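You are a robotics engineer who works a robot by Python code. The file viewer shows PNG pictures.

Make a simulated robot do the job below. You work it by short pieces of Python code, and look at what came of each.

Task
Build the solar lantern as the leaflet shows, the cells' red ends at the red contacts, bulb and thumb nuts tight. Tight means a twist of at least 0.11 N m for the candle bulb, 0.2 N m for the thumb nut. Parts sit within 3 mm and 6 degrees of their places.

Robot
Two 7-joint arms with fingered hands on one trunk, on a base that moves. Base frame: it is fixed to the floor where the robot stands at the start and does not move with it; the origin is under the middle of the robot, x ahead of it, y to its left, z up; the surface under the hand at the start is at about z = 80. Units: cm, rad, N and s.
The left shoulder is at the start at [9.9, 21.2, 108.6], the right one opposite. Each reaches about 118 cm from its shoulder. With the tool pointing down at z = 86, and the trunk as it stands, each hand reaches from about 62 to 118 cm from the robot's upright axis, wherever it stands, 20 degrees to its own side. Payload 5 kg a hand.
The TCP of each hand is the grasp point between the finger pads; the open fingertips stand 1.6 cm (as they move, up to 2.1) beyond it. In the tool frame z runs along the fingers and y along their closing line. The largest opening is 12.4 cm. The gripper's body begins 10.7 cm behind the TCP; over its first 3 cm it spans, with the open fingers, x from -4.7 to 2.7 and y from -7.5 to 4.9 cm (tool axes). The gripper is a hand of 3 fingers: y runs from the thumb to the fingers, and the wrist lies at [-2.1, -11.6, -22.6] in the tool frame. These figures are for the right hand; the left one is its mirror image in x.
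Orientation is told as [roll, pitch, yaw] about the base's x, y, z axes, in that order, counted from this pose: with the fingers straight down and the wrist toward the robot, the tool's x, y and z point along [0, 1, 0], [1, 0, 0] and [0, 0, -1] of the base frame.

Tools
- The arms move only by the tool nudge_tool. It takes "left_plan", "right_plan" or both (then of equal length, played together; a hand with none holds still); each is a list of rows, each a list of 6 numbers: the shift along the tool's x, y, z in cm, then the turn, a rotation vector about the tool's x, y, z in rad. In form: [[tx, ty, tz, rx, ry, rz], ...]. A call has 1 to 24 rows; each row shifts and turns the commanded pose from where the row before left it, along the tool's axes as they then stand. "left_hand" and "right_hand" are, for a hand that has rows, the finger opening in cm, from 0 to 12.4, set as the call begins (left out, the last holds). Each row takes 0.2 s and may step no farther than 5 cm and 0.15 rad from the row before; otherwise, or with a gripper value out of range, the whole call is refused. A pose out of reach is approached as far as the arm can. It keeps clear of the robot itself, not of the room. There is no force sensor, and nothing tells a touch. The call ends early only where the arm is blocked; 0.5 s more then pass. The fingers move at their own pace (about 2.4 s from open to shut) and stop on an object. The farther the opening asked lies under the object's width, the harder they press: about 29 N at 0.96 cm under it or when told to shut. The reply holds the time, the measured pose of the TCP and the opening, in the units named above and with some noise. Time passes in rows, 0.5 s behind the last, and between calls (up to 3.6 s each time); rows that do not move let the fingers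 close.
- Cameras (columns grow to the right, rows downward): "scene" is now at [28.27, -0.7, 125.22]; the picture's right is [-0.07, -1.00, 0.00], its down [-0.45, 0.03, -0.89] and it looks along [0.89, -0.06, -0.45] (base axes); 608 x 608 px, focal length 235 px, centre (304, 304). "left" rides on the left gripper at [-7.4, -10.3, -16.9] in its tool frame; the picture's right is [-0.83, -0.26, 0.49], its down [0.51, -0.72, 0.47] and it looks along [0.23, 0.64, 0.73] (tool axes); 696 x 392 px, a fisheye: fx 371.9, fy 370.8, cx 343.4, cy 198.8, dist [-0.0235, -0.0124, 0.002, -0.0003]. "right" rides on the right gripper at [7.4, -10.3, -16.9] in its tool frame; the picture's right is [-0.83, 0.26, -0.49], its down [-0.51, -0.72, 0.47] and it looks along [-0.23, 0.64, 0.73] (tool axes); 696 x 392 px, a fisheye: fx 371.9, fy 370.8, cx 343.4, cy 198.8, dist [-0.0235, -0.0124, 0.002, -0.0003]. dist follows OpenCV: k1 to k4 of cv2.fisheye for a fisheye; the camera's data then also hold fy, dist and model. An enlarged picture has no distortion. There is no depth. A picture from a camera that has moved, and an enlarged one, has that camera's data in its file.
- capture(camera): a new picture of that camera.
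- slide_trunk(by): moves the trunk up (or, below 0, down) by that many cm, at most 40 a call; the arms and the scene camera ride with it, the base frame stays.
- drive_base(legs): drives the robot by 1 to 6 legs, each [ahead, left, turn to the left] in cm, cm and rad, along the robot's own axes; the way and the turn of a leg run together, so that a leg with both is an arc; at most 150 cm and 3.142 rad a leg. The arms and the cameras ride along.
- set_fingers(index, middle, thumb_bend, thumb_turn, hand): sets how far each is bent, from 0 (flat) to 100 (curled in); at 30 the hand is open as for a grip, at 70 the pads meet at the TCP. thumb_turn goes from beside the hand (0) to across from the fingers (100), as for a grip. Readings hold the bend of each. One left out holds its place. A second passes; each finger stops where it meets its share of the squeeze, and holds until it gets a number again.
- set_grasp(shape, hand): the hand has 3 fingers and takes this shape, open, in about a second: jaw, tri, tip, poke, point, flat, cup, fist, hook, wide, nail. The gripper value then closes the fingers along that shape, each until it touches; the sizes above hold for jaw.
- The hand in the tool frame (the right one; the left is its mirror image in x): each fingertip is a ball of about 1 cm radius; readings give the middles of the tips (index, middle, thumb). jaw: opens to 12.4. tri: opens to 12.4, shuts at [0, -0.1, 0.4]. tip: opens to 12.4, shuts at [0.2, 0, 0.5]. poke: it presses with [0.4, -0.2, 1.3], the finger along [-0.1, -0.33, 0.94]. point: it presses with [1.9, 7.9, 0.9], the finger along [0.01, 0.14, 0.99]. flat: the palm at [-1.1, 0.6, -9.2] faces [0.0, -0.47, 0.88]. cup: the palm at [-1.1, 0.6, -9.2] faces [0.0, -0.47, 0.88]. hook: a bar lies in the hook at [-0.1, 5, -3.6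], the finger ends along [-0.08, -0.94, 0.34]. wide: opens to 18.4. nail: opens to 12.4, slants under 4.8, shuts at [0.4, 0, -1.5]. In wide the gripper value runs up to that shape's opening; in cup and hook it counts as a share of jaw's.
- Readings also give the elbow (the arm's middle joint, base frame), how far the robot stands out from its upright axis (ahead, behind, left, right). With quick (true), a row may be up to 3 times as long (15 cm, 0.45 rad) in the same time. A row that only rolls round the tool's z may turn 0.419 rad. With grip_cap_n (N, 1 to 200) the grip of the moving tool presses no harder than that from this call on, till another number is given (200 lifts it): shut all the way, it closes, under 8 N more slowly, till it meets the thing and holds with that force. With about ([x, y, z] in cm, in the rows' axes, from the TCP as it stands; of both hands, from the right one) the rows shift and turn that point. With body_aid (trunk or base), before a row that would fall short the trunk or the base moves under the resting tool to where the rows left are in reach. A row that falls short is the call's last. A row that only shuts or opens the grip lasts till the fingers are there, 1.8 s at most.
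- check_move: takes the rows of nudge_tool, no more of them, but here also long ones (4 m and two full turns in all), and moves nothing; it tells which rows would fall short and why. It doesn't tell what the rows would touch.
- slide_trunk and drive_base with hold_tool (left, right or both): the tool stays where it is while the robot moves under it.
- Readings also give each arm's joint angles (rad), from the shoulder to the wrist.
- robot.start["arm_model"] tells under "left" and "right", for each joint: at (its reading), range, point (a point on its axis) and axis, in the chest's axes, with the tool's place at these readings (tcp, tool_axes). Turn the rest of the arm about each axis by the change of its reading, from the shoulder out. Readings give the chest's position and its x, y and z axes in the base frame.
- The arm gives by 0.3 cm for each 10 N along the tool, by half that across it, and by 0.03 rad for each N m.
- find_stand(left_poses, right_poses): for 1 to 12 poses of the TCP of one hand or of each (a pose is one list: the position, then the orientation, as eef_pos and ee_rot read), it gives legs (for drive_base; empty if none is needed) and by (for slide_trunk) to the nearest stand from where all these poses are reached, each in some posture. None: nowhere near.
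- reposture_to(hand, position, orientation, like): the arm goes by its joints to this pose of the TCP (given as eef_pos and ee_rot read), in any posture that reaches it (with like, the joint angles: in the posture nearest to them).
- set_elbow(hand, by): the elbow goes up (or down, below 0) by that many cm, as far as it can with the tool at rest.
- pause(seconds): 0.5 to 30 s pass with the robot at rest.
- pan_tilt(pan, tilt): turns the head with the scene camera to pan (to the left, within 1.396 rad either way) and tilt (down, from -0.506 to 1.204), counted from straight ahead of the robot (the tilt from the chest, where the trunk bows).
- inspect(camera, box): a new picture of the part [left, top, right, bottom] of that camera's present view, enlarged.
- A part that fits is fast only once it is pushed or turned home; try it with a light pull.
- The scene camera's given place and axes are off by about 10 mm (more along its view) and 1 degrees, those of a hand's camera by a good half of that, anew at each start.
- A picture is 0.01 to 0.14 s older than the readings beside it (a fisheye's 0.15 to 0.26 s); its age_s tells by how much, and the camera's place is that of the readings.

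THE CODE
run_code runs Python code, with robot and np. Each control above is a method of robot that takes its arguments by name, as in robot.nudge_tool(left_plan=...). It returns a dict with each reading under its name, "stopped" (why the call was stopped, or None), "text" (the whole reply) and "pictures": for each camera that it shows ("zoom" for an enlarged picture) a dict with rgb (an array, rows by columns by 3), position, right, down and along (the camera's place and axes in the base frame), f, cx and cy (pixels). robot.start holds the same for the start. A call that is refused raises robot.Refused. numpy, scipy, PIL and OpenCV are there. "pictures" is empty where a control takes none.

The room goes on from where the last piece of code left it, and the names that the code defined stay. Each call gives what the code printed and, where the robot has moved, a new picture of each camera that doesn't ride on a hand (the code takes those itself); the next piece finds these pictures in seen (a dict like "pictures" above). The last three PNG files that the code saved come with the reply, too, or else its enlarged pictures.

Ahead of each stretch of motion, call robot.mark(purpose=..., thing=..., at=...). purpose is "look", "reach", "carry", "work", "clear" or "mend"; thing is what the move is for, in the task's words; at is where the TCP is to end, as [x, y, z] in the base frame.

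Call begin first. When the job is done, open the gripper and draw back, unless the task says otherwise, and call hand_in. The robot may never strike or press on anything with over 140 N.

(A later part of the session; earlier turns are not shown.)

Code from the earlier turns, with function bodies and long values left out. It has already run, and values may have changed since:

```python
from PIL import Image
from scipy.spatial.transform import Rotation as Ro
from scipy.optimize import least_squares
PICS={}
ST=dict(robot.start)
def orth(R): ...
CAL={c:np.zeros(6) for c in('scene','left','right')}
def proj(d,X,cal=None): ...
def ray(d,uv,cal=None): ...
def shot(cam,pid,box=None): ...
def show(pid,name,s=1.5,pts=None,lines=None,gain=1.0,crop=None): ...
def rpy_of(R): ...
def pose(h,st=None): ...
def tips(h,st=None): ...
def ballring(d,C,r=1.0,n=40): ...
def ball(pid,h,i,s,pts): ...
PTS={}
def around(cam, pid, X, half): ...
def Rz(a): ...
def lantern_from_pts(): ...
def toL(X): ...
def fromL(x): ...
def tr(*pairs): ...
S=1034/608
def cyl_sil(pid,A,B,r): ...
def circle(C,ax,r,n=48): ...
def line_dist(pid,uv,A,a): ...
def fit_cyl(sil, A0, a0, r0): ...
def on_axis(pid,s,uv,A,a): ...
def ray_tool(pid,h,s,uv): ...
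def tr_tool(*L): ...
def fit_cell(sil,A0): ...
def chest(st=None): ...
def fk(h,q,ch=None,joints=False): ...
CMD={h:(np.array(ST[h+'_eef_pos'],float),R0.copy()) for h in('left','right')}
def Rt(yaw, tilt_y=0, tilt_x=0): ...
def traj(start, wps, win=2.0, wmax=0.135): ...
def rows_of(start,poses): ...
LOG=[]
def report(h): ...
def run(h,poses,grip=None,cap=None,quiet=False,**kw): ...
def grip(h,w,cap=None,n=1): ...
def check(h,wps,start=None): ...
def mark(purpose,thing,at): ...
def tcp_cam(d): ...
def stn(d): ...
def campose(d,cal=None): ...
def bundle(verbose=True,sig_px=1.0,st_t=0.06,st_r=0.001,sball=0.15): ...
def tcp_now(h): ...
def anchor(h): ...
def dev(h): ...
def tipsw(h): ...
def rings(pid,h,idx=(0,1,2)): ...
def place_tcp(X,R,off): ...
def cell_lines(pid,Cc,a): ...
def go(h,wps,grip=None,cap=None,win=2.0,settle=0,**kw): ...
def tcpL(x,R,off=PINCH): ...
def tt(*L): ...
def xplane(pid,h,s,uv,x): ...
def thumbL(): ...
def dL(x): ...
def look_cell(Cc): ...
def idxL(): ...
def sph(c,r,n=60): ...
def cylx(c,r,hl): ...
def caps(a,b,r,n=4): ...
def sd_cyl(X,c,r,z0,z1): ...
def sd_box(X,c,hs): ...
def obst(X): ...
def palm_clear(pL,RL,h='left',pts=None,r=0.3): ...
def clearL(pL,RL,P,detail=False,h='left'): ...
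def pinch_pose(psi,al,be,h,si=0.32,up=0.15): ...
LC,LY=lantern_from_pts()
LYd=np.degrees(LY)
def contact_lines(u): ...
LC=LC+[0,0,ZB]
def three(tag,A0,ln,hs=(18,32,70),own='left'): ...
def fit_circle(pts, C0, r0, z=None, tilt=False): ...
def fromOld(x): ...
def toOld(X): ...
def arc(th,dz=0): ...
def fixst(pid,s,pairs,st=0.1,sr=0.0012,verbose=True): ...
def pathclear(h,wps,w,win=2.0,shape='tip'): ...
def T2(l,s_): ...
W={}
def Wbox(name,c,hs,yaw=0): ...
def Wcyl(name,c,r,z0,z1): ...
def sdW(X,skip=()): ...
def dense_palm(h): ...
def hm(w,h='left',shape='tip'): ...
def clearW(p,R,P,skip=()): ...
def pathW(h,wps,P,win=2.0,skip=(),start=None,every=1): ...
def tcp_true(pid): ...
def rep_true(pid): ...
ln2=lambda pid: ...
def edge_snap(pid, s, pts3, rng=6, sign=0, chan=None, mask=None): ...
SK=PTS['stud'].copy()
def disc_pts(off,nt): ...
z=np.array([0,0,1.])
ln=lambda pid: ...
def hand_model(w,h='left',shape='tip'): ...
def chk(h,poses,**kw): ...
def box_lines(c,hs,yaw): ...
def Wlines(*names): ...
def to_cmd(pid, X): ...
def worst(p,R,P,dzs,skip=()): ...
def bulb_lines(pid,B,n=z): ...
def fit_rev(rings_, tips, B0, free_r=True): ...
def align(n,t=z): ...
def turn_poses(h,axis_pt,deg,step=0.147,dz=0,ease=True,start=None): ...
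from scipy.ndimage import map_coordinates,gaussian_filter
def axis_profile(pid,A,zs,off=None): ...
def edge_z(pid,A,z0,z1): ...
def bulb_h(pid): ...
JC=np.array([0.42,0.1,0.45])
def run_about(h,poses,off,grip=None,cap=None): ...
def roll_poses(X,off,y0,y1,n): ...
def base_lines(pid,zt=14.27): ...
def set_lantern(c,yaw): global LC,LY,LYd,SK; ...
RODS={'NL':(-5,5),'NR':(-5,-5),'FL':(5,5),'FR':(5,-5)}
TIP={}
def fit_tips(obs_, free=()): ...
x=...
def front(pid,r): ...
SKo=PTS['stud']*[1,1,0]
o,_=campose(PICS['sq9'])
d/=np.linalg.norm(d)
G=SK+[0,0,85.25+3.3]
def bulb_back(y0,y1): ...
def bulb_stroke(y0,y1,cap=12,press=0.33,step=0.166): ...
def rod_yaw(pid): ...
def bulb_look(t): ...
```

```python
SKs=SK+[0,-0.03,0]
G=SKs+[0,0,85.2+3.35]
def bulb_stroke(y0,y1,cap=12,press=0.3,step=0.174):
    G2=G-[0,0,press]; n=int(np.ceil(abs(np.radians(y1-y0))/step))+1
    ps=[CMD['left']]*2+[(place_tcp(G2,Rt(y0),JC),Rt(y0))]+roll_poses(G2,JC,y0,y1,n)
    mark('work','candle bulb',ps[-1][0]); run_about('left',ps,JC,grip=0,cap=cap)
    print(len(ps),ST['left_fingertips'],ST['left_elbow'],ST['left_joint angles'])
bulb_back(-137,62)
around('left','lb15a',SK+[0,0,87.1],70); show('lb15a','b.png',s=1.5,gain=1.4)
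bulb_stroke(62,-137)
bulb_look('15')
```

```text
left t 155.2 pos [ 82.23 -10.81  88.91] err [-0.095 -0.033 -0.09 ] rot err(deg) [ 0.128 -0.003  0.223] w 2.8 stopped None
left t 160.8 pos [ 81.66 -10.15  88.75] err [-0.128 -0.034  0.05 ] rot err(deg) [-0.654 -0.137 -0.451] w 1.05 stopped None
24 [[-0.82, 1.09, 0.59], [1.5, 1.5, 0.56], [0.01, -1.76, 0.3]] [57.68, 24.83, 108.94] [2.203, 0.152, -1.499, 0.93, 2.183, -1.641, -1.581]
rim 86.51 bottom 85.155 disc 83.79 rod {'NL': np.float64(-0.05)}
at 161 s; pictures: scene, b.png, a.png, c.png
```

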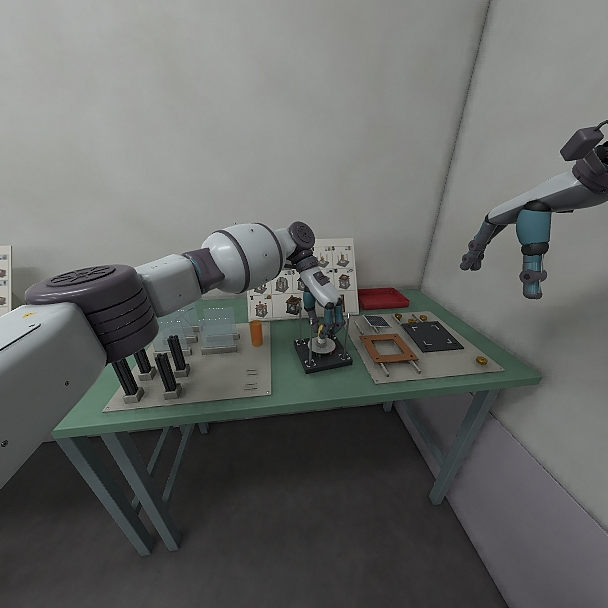

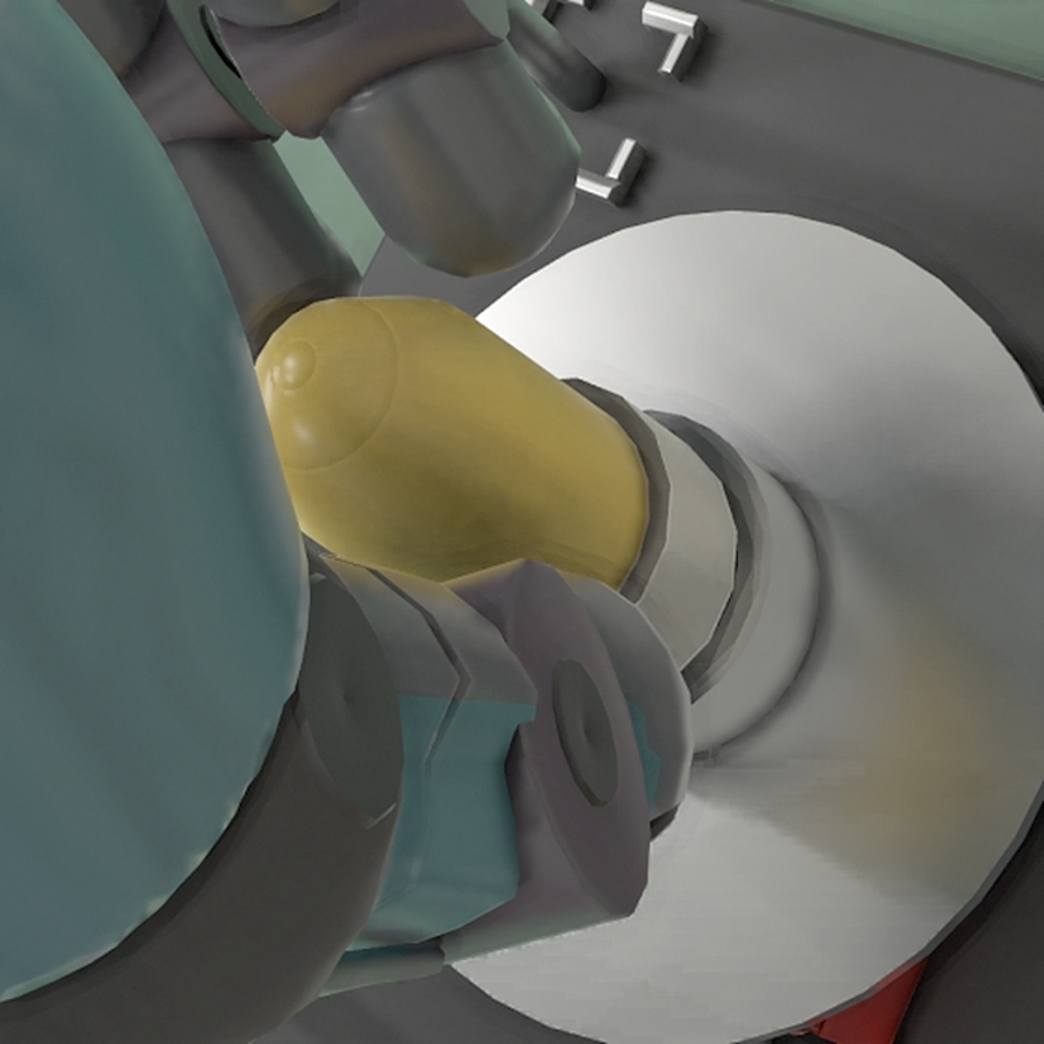

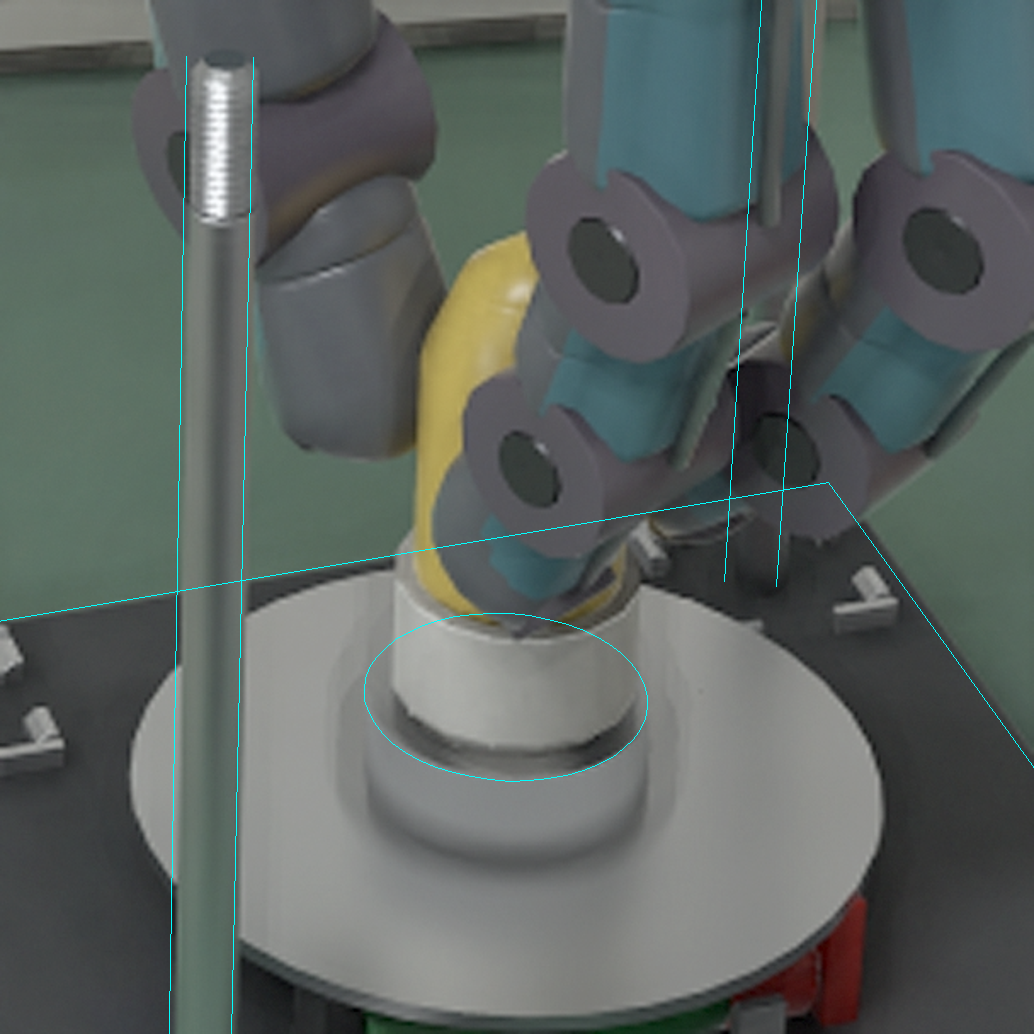

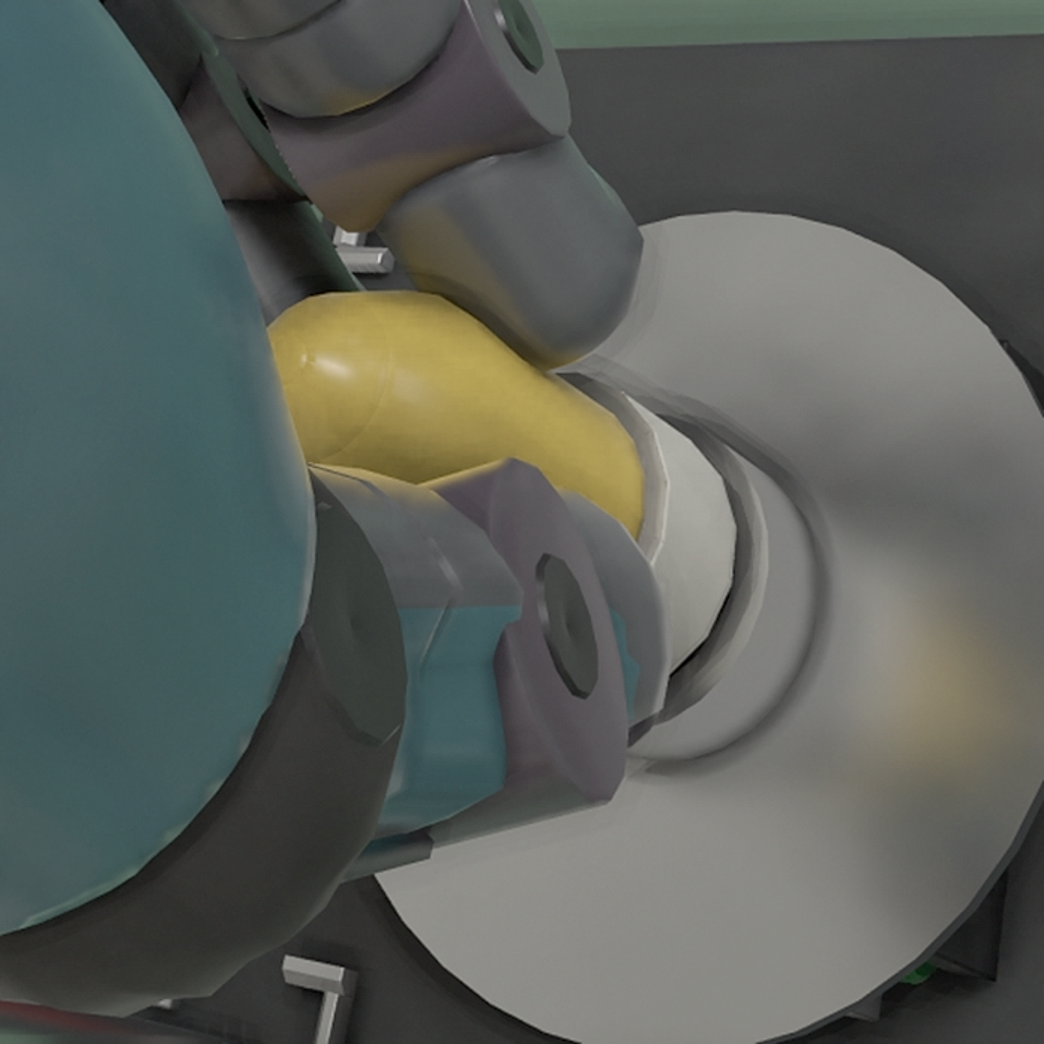

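```python
G=SKs+[0,0,85.12+3.45]
bulb_back(-137,62)
around('left','lb16a',SK+[0,0,87.1],70); show('lb16a','b.png',s=1.5,gain=1.4)
def quick(t):
    pid='sb'+t; around('scene',pid,SK+[0,0,87.1],16); f=lambda r:front(pid,r)
    ry=rod_yaw(pid)['NL']; print('   rim',edge_z(pid,f(1.3),86.2,87.2),'bottom',edge_z(pid,f(1.3),85.0,85.6),'disc',edge_z(pid,f(4),83.62,83.95),'rod',ry,ST['left_fingertips']); return ry
r0=quick('16_0')
yaw=62; Gz=G.copy()
for i in range(5):
    pre=[CMD['left']]*2 if i==0 else []
    if i==0: Gz=Gz-[0,0,0.25]; pre+=[(place_tcp(Gz,Rt(yaw),JC),Rt(yaw))]
    else: Gz=Gz-[0,0,0.07]
    y1=yaw-(60 if i==0 else 36); n=8 if i==0 else 5
    ps=pre+[(place_tcp(Gz,Rt(y),JC),Rt(y)) for y in np.linspace(yaw,y1,n+1)[1:]]
    mark('work','candle bulb',ps[-1][0]); run_about('left',ps,JC,grip=0 if i==0 else None,cap=12 if i==0 else None); yaw=y1
    ry=quick('16_%d'%(i+1)); around('left','lb16_%d'%(i+1),SK+[0,0,87.1],70)
    if abs(ry-r0)>0.15: break
print('yaw',yaw)
bulb_look('16')
```

```text
left t 166.6 pos [ 82.37 -10.7   89.05] err [0.045 0.077 0.03 ] rot err(deg) [ 0.02  -0.206 -0.293] w 2.84 stopped None
   rim 86.545 bottom 85.18 disc 83.83 rod -0.045 [[-0.98, 2.49, 0.57], [1.62, 2.41, 0.47], [0.06, -2.53, 0.31]]
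left t 170.2 pos [ 81.9  -10.8   88.86] err [-0.016  0.115  0.09 ] rot err(deg) [ 0.124 -0.282 -0.166] w 1.28 stopped None
   rim 86.52 bottom 85.13 disc 83.825 rod -0.055 [[-0.85, 1.4, 0.45], [1.5, 1.58, 0.51], [0.03, -1.66, 0.36]]
left t 171.7 pos [ 81.67 -10.68  88.86] err [-0.013  0.104  0.16 ] rot err(deg) [ 0.171 -0.462 -0.262] w 1.19 stopped None
   rim 86.51 bottom 85.16 disc 83.84 rod -0.075 [[-0.89, 1.36, 0.47], [1.6, 1.57, 0.34], [0.03, -1.66, 0.36]]
left t 173.1 pos [ 81.57 -10.57  88.73] err [-0.002 -0.029  0.1  ] rot err(deg) [-0.044 -0.382 -0.13 ] w 1.13 stopped None
   rim 86.5 bottom 85.125 disc 83.835 rod -0.06 [[-0.89, 1.36, 0.47], [1.58, 1.47, 0.31], [-0.07, -1.69, 0.34]]
left t 174.5 pos [ 81.61 -10.26  88.74] err [-0.015  0.019  0.18 ] rot err(deg) [-0.395 -0.542 -0.168] w 1.38 stopped None
   rim 86.475 bottom 85.07 disc 83.82 rod -0.05 [[-0.97, 1.23, 0.43], [1.6, 1.56, 0.33], [-0.02, -1.69, 0.27]]
left t 175.9 pos [81.71 -9.93 88.69] err [-0.111  0.169  0.2  ] rot err(deg) [-0.19  -0.222  0.307] w 1.3 stopped None
   rim 86.48 bottom 85.105 disc 83.815 rod -0.045 [[-0.84, 1.21, 0.45], [1.56, 1.59, 0.41], [-0.43, -1.62, 0.32]]
yaw -142
rim 86.48 bottom 85.105 disc 83.815 rod {'NL': np.float64(-0.045)}
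at 176 s; pictures: scene, b.png, a.png, c.png
```

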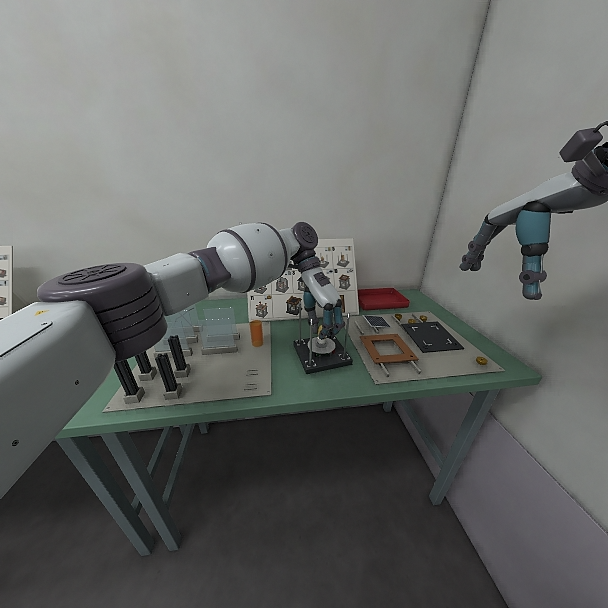

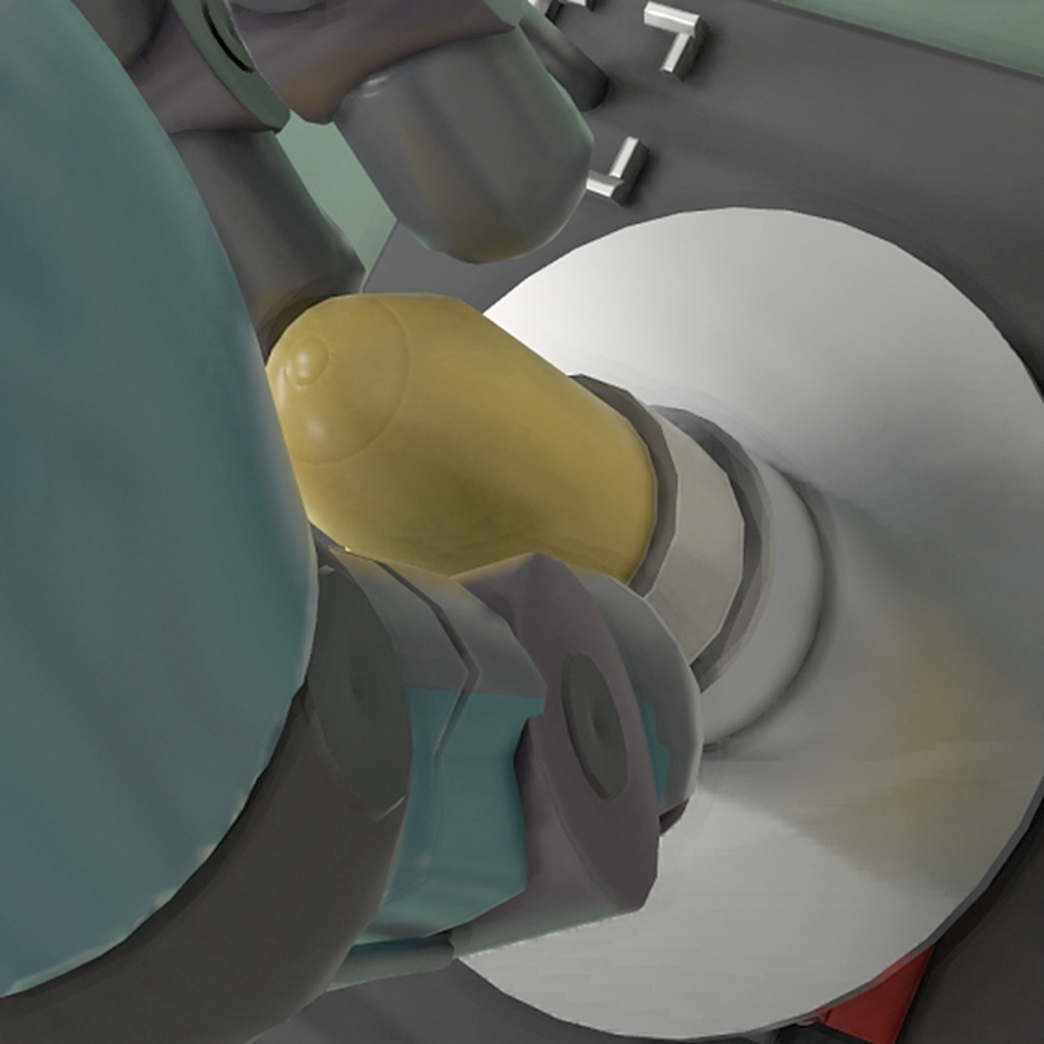

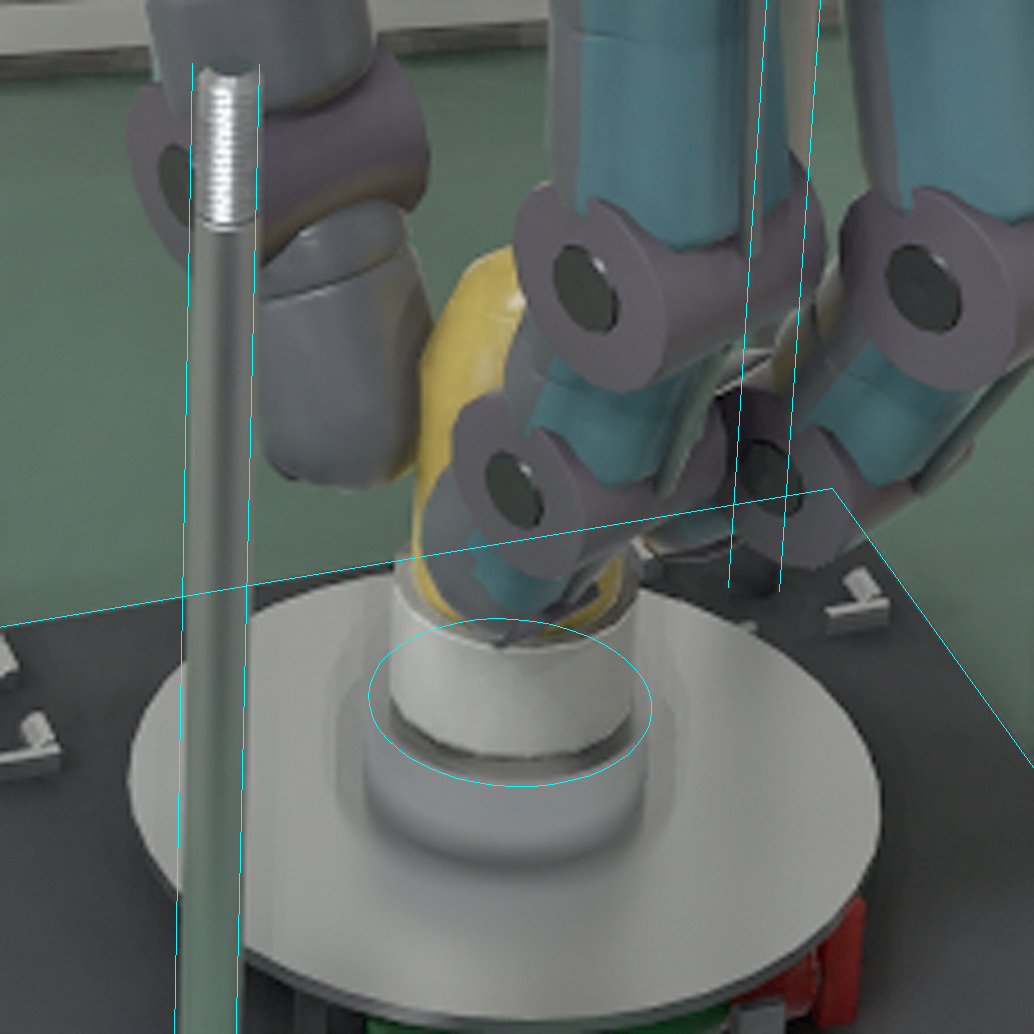

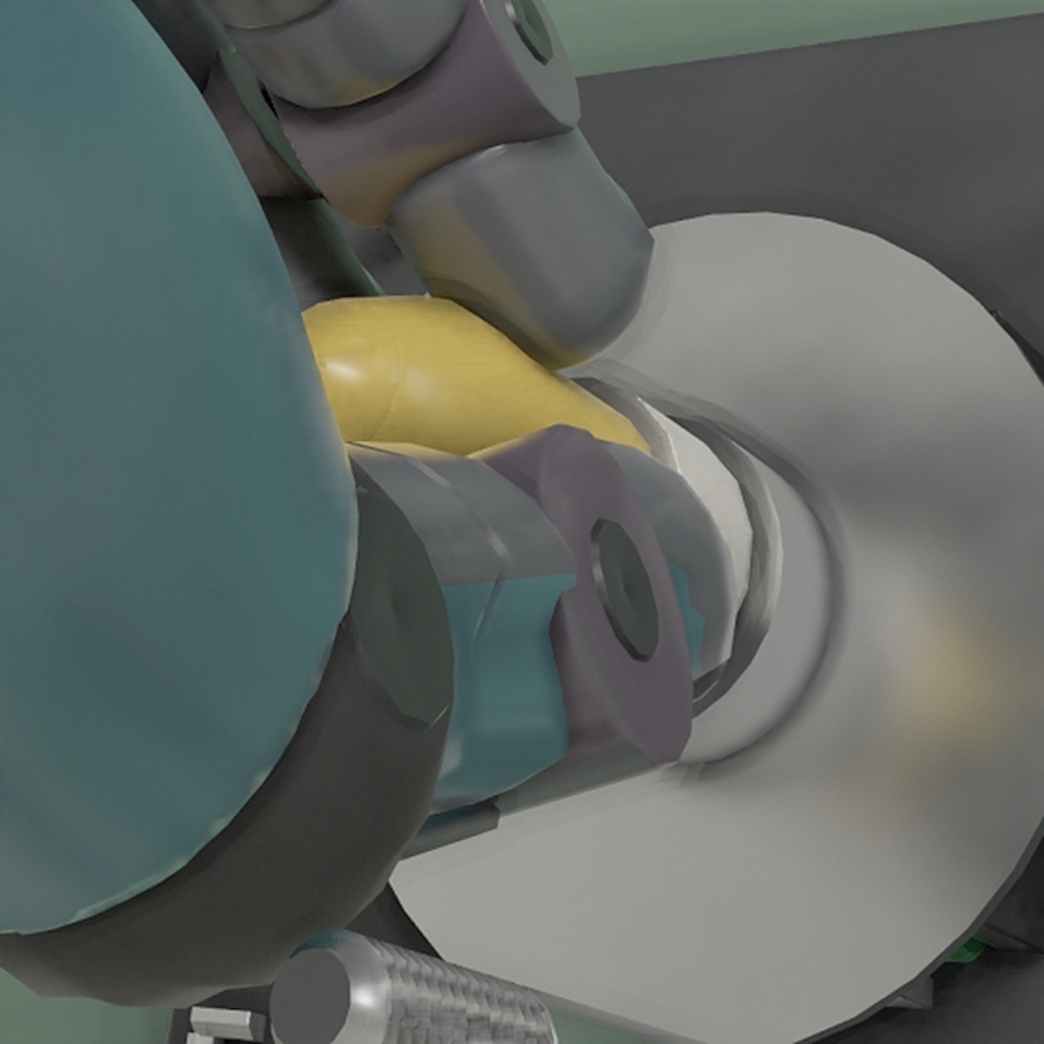

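```python
print(ST['left_bend'])
Gz=Gz-[0,0,0.08]; y1=yaw-18
ps=[(place_tcp(Gz,Rt(y),JC),Rt(y)) for y in np.linspace(yaw,y1,5)[1:]]
mark('work','candle bulb',ps[-1][0]); run_about('left',ps,JC); yaw=y1
quick('17'); print(ST['left_bend']); bulb_look('17')
```

```text
[69.0, 67.0, 65.0, 100.0]
left t 177.1 pos [81.87 -9.85 88.6 ] err [-0.081  0.212  0.19 ] rot err(deg) [-0.504 -0.123  0.202] w 1.31 stopped None
   rim 86.51 bottom 85.14 disc 83.85 rod -0.045 [[-0.89, 0.98, 0.41], [1.63, 1.63, 0.53], [-0.25, -1.5, 0.24]]
[70.0, 66.0, 65.0, 100.0]
rim 86.51 bottom 85.14 disc 83.855 rod {'NL': np.float64(-0.045)}
at 177 s; pictures: scene, a.png, c.png
```

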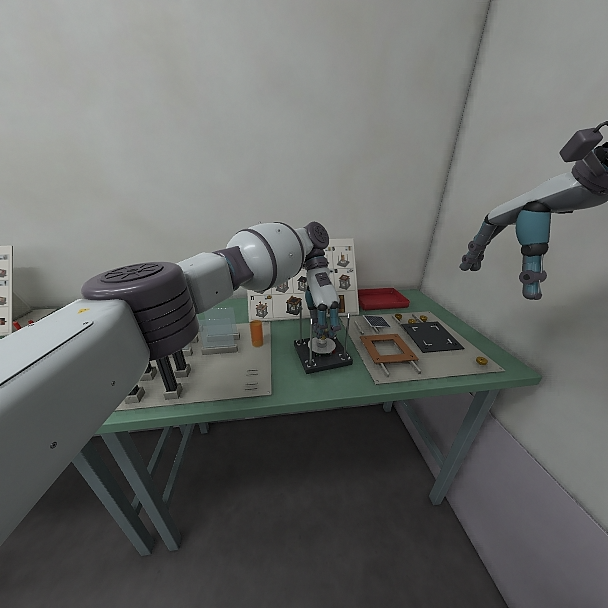

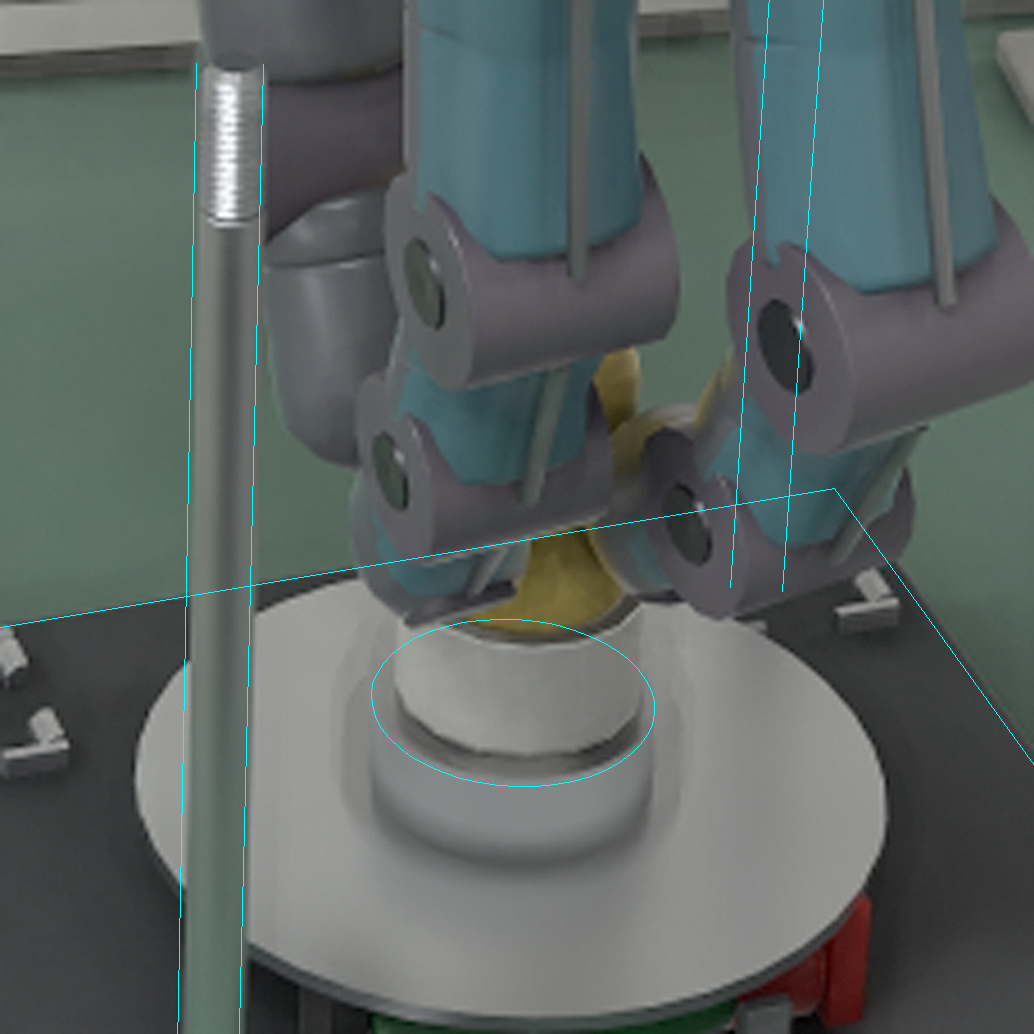

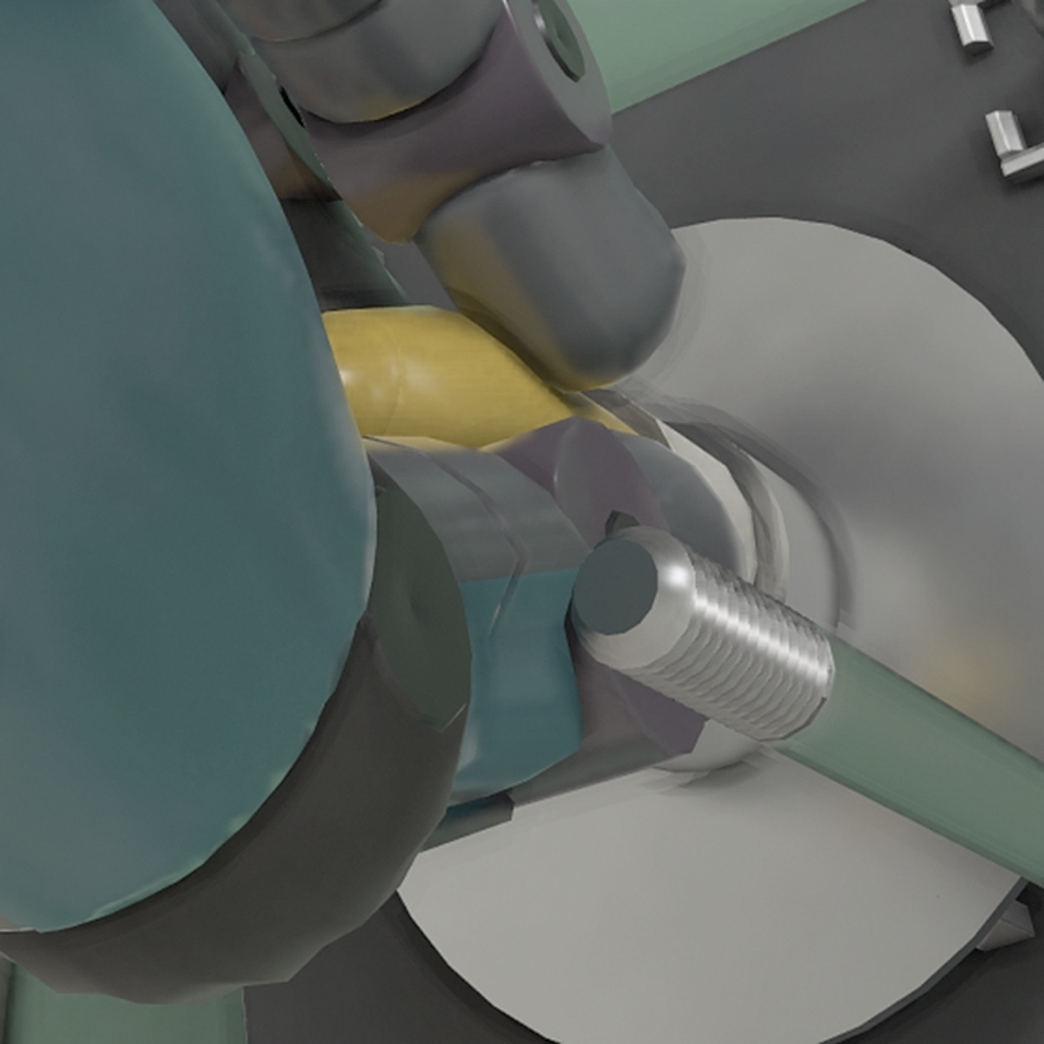

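```python
def edge_curve(pid,r,z0,z1,azs,A=None):
    A=SK if A is None else A
    im=PICS[pid]['rgb'].astype(float).mean(2); o,_=campose(PICS[pid]); a0=np.arctan2(o[1]-A[1],o[0]-A[0]); zs=np.arange(z0,z1,0.004); out=[]
    for az in azs:
        a=a0+np.radians(az); X=np.c_[np.full(len(zs),A[0]+r*np.cos(a)),np.full(len(zs),A[1]+r*np.sin(a)),zs]
        q=proj(pid,X); pr=gaussian_filter(map_coordinates(im,[q[:,1]-0.5,q[:,0]-0.5],order=3),5); g=np.gradient(pr); j=g.argmax()
        w=np.clip(g-0.6*g[j],0,None)*(np.abs(np.arange(len(zs))-j)<25); out.append((w*zs).sum()/w.sum())
    return np.array(out)
azs=np.arange(-62,62.1,2)
def facet(pid,Ns=(12,14,16,18,20,24),r=1.3,z0=84.92,z1=85.35):
    e=edge_curve(pid,r,z0,z1,azs); a=np.radians(azs); res=[]
    for N in Ns:
        M=np.c_[np.ones_like(a),np.tan(a),1/np.cos(a),np.cos(N*a)/np.cos(a),np.sin(N*a)/np.cos(a)]; w=np.cos(a)
        c=np.linalg.lstsq(M*w[:,None],e*w,rcond=None)[0]; res.append((N,round(np.hypot(c[3],c[4]),4),round(np.degrees(np.arctan2(c[4],c[3]))/N,1)))
    return res
for pid,y in(('sb15',None),('sb16_0',62),('sb16_1',2),('sb16_2',-34),('sb16_3',-70),('sb16_4',-106),('sb16_5',-142),('sb17',-160)): print(pid,y,facet(pid))
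```

```text
sb15 None [(12, np.float64(0.0052), np.float64(-1.5)), (14, np.float64(0.0042), np.float64(2.9)), (16, np.float64(0.01), np.float64(5.7)), (18, np.float64(0.0071), np.float64(3.1)), (20, np.float64(0.0026), np.float64(-1.8)), (24, np.float64(0.0045), np.float64(3.2))]
sb16_0 62 [(12, np.float64(0.0118), np.float64(-11.2)), (14, np.float64(0.0074), np.float64(10.5)), (16, np.float64(0.0146), np.float64(4.2)), (18, np.float64(0.0144), np.float64(1.9)), (20, np.float64(0.0059), np.float64(-0.2)), (24, np.float64(0.005), np.float64(-5.2))]
sb16_1 2 [(12, np.float64(0.0042), np.float64(-9.2)), (14, np.float64(0.0051), np.float64(-12.5)), (16, np.float64(0.0083), np.float64(10.4)), (18, np.float64(0.0046), np.float64(5.8)), (20, np.float64(0.0058), np.float64(3.6)), (24, np.float64(0.0009), np.float64(-7.5))]
sb16_2 -34 [(12, np.float64(0.0035), np.float64(9.3)), (14, np.float64(0.0011), np.float64(0.7)), (16, np.float64(0.0058), np.float64(-3.2)), (18, np.float64(0.0061), np.float64(-2.8)), (20, np.float64(0.0026), np.float64(-4.8)), (24, np.float64(0.004), np.float64(-0.3))]
sb16_3 -70 [(12, np.float64(0.0031), np.float64(-9.8)), (14, np.float64(0.0021), np.float64(8.1)), (16, np.float64(0.0077), np.float64(6.4)), (18, np.float64(0.0055), np.float64(4.8)), (20, np.float64(0.0012), np.float64(-8.6)), (24, np.float64(0.0026), np.float64(-0.8))]
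sb16_4 -106 [(12, np.float64(0.0033), np.float64(-7.9)), (14, np.float64(0.0041), np.float64(-11.1)), (16, np.float64(0.0096), np.float64(-9.8)), (18, np.float64(0.0048), np.float64(-8.2)), (20, np.float64(0.001), np.float64(3.1)), (24, np.float64(0.0018), np.float64(6.1))]
sb16_5 -142 [(12, np.float64(0.0033), np.float64(-10.5)), (14, np.float64(0.0027), np.float64(-2.8)), (16, np.float64(0.0073), np.float64(-1.7)), (18, np.float64(0.0046), np.float64(-0.2)), (20, np.float64(0.0037), np.float64(6.7)), (24, np.float64(0.0016), np.float64(-1.1))]
sb17 -160 [(12, np.float64(0.0019), np.float64(-6.5)), (14, np.float64(0.0037), np.float64(-5.5)), (16, np.float64(0.0085), np.float64(-3.6)), (18, np.float64(0.006), np.float64(-2.7)), (20, np.float64(0.0033), np.float64(6.9)), (24, np.float64(0.0014), np.float64(-1.8))]
at 177 s; pictures: none, as the robot has not moved
```

```python
def fk_err(h,c,s):
    ch=(np.array(s['chest position']),orth(np.array(s['chest axes']).T))
    p,R=fk(h,s[h+'_joint angles'],ch); return p-c[0],np.degrees(Ro.from_matrix(R@c[1].T).as_rotvec())
for h,c,s in LOG[-16:]:
    e,r=fk_err(h,c,s); p,R=pose(h,s)
    print(s['time_s'],'yaw',round(np.degrees(np.arctan2(c[1][1,1],c[1][0,1]))),'w',s['left_width'],'fk',np.round(e,2),np.round(r,2),'eef',np.round(np.degrees(Ro.from_matrix(R@c[1].T).as_rotvec()),2),s['robot x, y, heading'])
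shot('left','lt0'); show('lt0','a.png')
```

```text
118.9 yaw 68 w 0.98 fk [-0.03  0.07  0.28] [-0.09 -0.17  0.13] eef [-0.09 -0.3   0.08] [-0.17, -0.19, -0.003]
124.1 yaw -124 w 0.95 fk [-0.03  0.01  0.19] [-0.47 -0.56  0.28] eef [-0.45 -0.63  0.2 ] [-0.17, -0.19, -0.003]
125.8 yaw -165 w 1.04 fk [ 0.07 -0.04  0.24] [-0.22 -0.3   0.18] eef [-0.1  -0.18  0.23] [-0.17, -0.19, -0.003]
132.0 yaw 95 w 2.67 fk [-0.08  0.05 -0.08] [ 0.01 -0.34  0.16] eef [-0.04 -0.23  0.05] [-0.17, -0.19, -0.003]
137.6 yaw -170 w 1.14 fk [ 0.05  0.23 -0.06] [-0.62 -0.11  0.14] eef [-0.56 -0.1   0.12] [-0.17, -0.19, -0.003]
143.9 yaw 62 w 2.93 fk [0.04 0.12 0.01] [ 0.1  -0.18 -0.15] eef [ 0.1  -0.05 -0.18] [-0.17, -0.19, -0.003]
149.7 yaw -137 w 1.34 fk [ 0.14 -0.14  0.09] [-0.87 -0.21 -0.29] eef [-0.74 -0.22 -0.22] [-0.17, -0.19, -0.003]
155.2 yaw 62 w 2.8 fk [-0.11 -0.08 -0.11] [ 0.12 -0.03  0.2 ] eef [ 0.13 -0.    0.22] [-0.17, -0.19, -0.003]
160.8 yaw -137 w 1.05 fk [-0.01  0.01  0.13] [-0.63 -0.03 -0.41] eef [-0.65 -0.14 -0.45] [-0.17, -0.19, -0.003]
166.6 yaw 62 w 2.84 fk [0.07 0.18 0.03] [ 0.09 -0.34 -0.17] eef [ 0.02 -0.21 -0.29] [-0.17, -0.19, -0.003]
170.2 yaw 2 w 1.28 fk [0.04 0.16 0.09] [ 0.13 -0.23 -0.06] eef [ 0.12 -0.28 -0.17] [-0.17, -0.19, -0.003]
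171.7 yaw -34 w 1.19 fk [-0.02  0.09  0.19] [ 0.03 -0.51 -0.2 ] eef [ 0.17 -0.46 -0.26] [-0.17, -0.19, -0.003]
173.1 yaw -70 w 1.13 fk [ 0.12 -0.01  0.23] [-0.06 -0.52 -0.02] eef [-0.04 -0.38 -0.13] [-0.17, -0.19, -0.003]
174.5 yaw -106 w 1.38 fk [0.03 0.04 0.05] [-0.36 -0.63 -0.1 ] eef [-0.39 -0.54 -0.17] [-0.17, -0.19, -0.003]
175.9 yaw -142 w 1.3 fk [-0.04  0.1   0.28] [-0.3  -0.29  0.34] eef [-0.19 -0.22  0.31] [-0.17, -0.19, -0.003]
177.1 yaw -160 w 1.31 fk [-0.09  0.26  0.24] [-0.44 -0.2   0.38] eef [-0.5  -0.12  0.2 ] [-0.17, -0.19, -0.003]
at 177 s; pictures: a.png
```

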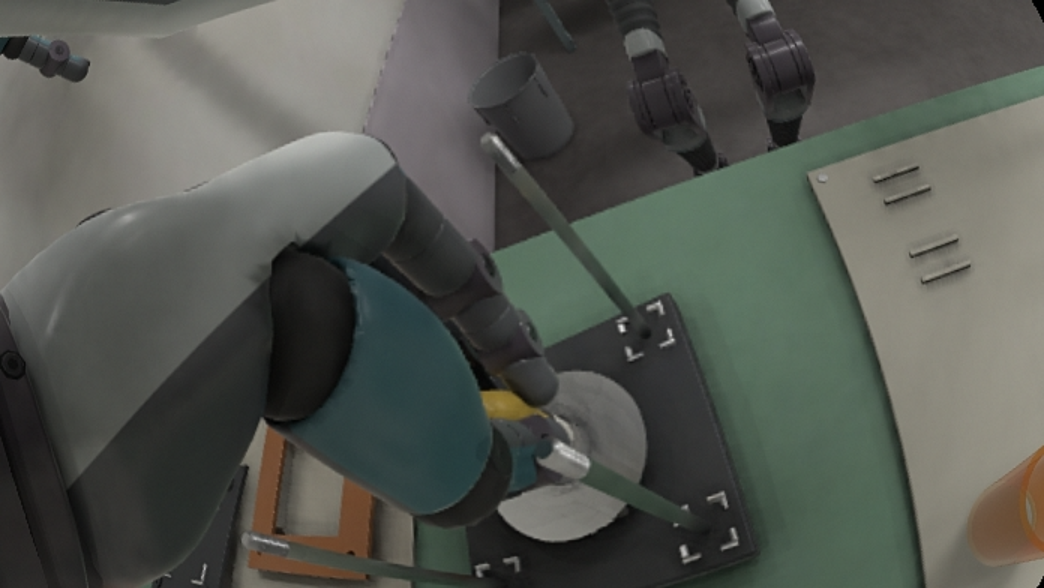

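```python
import cv2
def rel_pose(pa_,pb_,mask_fn=None,zplane=80.35):
    # small camera motion between two full pictures of a hand camera, from tracked features of the room
    A=cv2.cvtColor(PICS[pa_]['rgb'],cv2.COLOR_RGB2GRAY); Bg=cv2.cvtColor(PICS[pb_]['rgb'],cv2.COLOR_RGB2GRAY)
    A=cv2.GaussianBlur(A,(0,0),1.0); Bg=cv2.GaussianBlur(Bg,(0,0),1.0)
    m=np.zeros_like(A); yy,xx=np.mgrid[:A.shape[0],:A.shape[1]]; m[mask_fn(xx*1.5,yy*1.5)]=255
    f=cv2.goodFeaturesToTrack(A,150,0.02,8,mask=m); g,st,_=cv2.calcOpticalFlowPyrLK(A,Bg,f,None,winSize=(19,19),maxLevel=2)
    f=f[st[:,0]==1,0]+0.5; g=g[st[:,0]==1,0]+0.5; d=PICS[pa_]; X=[]
    for uv in f:
        o,v=ray(d,uv); t=(zplane-o[2])/v[2] if v[2]<0 else 150; P=o+v*t
        if v[2]>=0 or P[0]<63 or P[1]<-68: t=min(200,(5-o[2])/v[2]) if v[2]<0 else 150; P=o+v*t
        X.append(P)
    X=np.array(X); key=stn(d); base=CAL.get(key,np.zeros(6))
    def res(x): cal=dict(CAL); cal[key]=base+x; return (proj(d,X,cal)-g).ravel()
    q=least_squares(res,np.zeros(6),loss='soft_l1',f_scale=0.15); print('n',len(X),'shift',q.x[:3],'rot deg',np.degrees(q.x[3:]),'med res',np.median(np.abs(q.fun)).round(3)); return q.x
mk=lambda x,y:((x>790)&(y>60)&(x<1030)&(y<420))|((x>440)&(x<600)&(y<125)&(y>10))|((x>520)&(x<590)&(y<170))|((x>240)&(x<370)&(y>500)&(y<525))
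shot('left','lt0'); shot('left','lt0b'); rel_pose('lt0','lt0b',mk)
e0=fk_err('left',CMD['left'],ST)
mark('clear','candle bulb',CMD['left'][0])
run('left',[CMD['left']]*2,grip=2.9,cap=40)
print(e0,fk_err('left',CMD['left'],ST),ST['left_fingertips'])
shot('left','lt1'); rel_pose('lt0','lt1',mk); show('lt1','a.png')
quick('18'); print(facet('sb18',(16,)))
```

```text
n 32 shift [ 0.031 -0.052 -0.01 ] rot deg [ 0.03  0.17 -0.01] med res 2.124
left t 178.6 pos [ 81.78 -10.01  88.35] err [-0.171  0.052 -0.06 ] rot err(deg) [-0.23  -0.206  0.03 ] w 2.87 stopped None
(array([-0.091,  0.258,  0.242]), array([-0.443, -0.2  ,  0.379])) (array([-0.11 ,  0.049,  0.127]), array([-0.221, -0.197,  0.157])) [[-0.84, 2.35, 0.49], [1.58, 2.39, 0.51], [0.07, -2.56, 0.48]]
n 33 shift [ 0.071 -0.237 -0.155] rot deg [ 0.233 -0.038 -0.651] med res 0.412
   rim 86.32 bottom 85.485 disc 83.845 rod -0.055 [[-0.84, 2.35, 0.49], [1.58, 2.39, 0.51], [0.07, -2.56, 0.48]]
[(16, np.float64(0.007), np.float64(-4.1))]
at 179 s; pictures: scene, a.png
```

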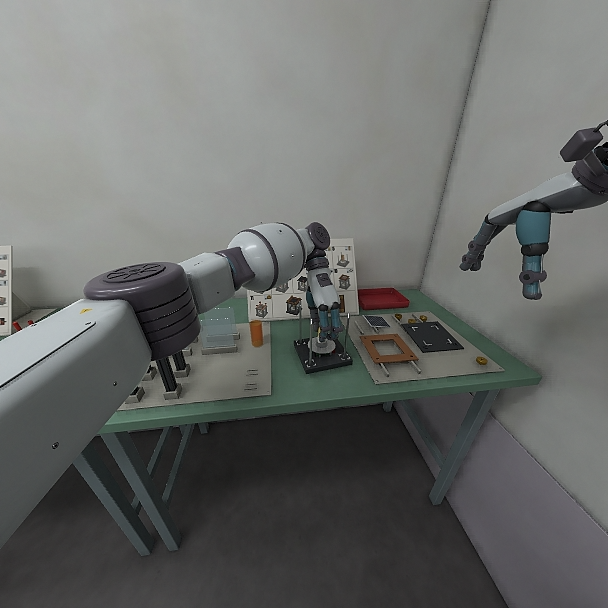

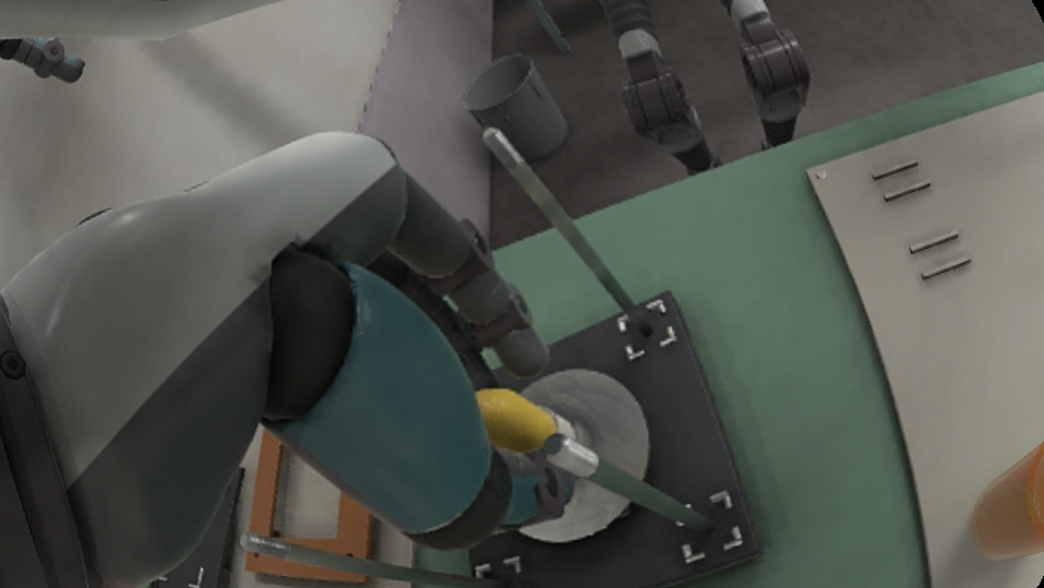

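```python
for k in('lt0','lt0b','lt1'): print(k,PICS[k]['pos'],PICS[k].get('age_s'),PICS[k]['rgb'].mean())
print(np.abs(PICS['lt0']['rgb'].astype(float)-PICS['lt0b']['rgb']).mean())
d=PICS['lt0']; 
for uv in((600,150),(350,60),(200,340)):
    o,v=ray(d,uv); print(uv,proj(d,o+50*v))
A=cv2.cvtColor(PICS['lt0']['rgb'],cv2.COLOR_RGB2GRAY); B_=cv2.cvtColor(PICS['lt0b']['rgb'],cv2.COLOR_RGB2GRAY); C_=cv2.cvtColor(PICS['lt1']['rgb'],cv2.COLOR_RGB2GRAY)
Image.fromarray(np.dstack([A,B_,B_])).resize((1392,784)).save('a.png'); Image.fromarray(np.dstack([A,C_,C_])).resize((1392,784)).save('b.png')
```

```text
lt0 [ 88.97   0.78 105.36] 0.185 86.04548708851357
lt0b [ 88.97   0.78 105.36] 0.185 73.50297741222926
lt1 [ 88.89   0.54 105.25] 0.177 81.961654058175
12.542585424974588
(600, 150) [600. 150.]
(350, 60) [350.  60.]
(200, 340) [200. 340.]
at 179 s; pictures: a.png, b.png
```

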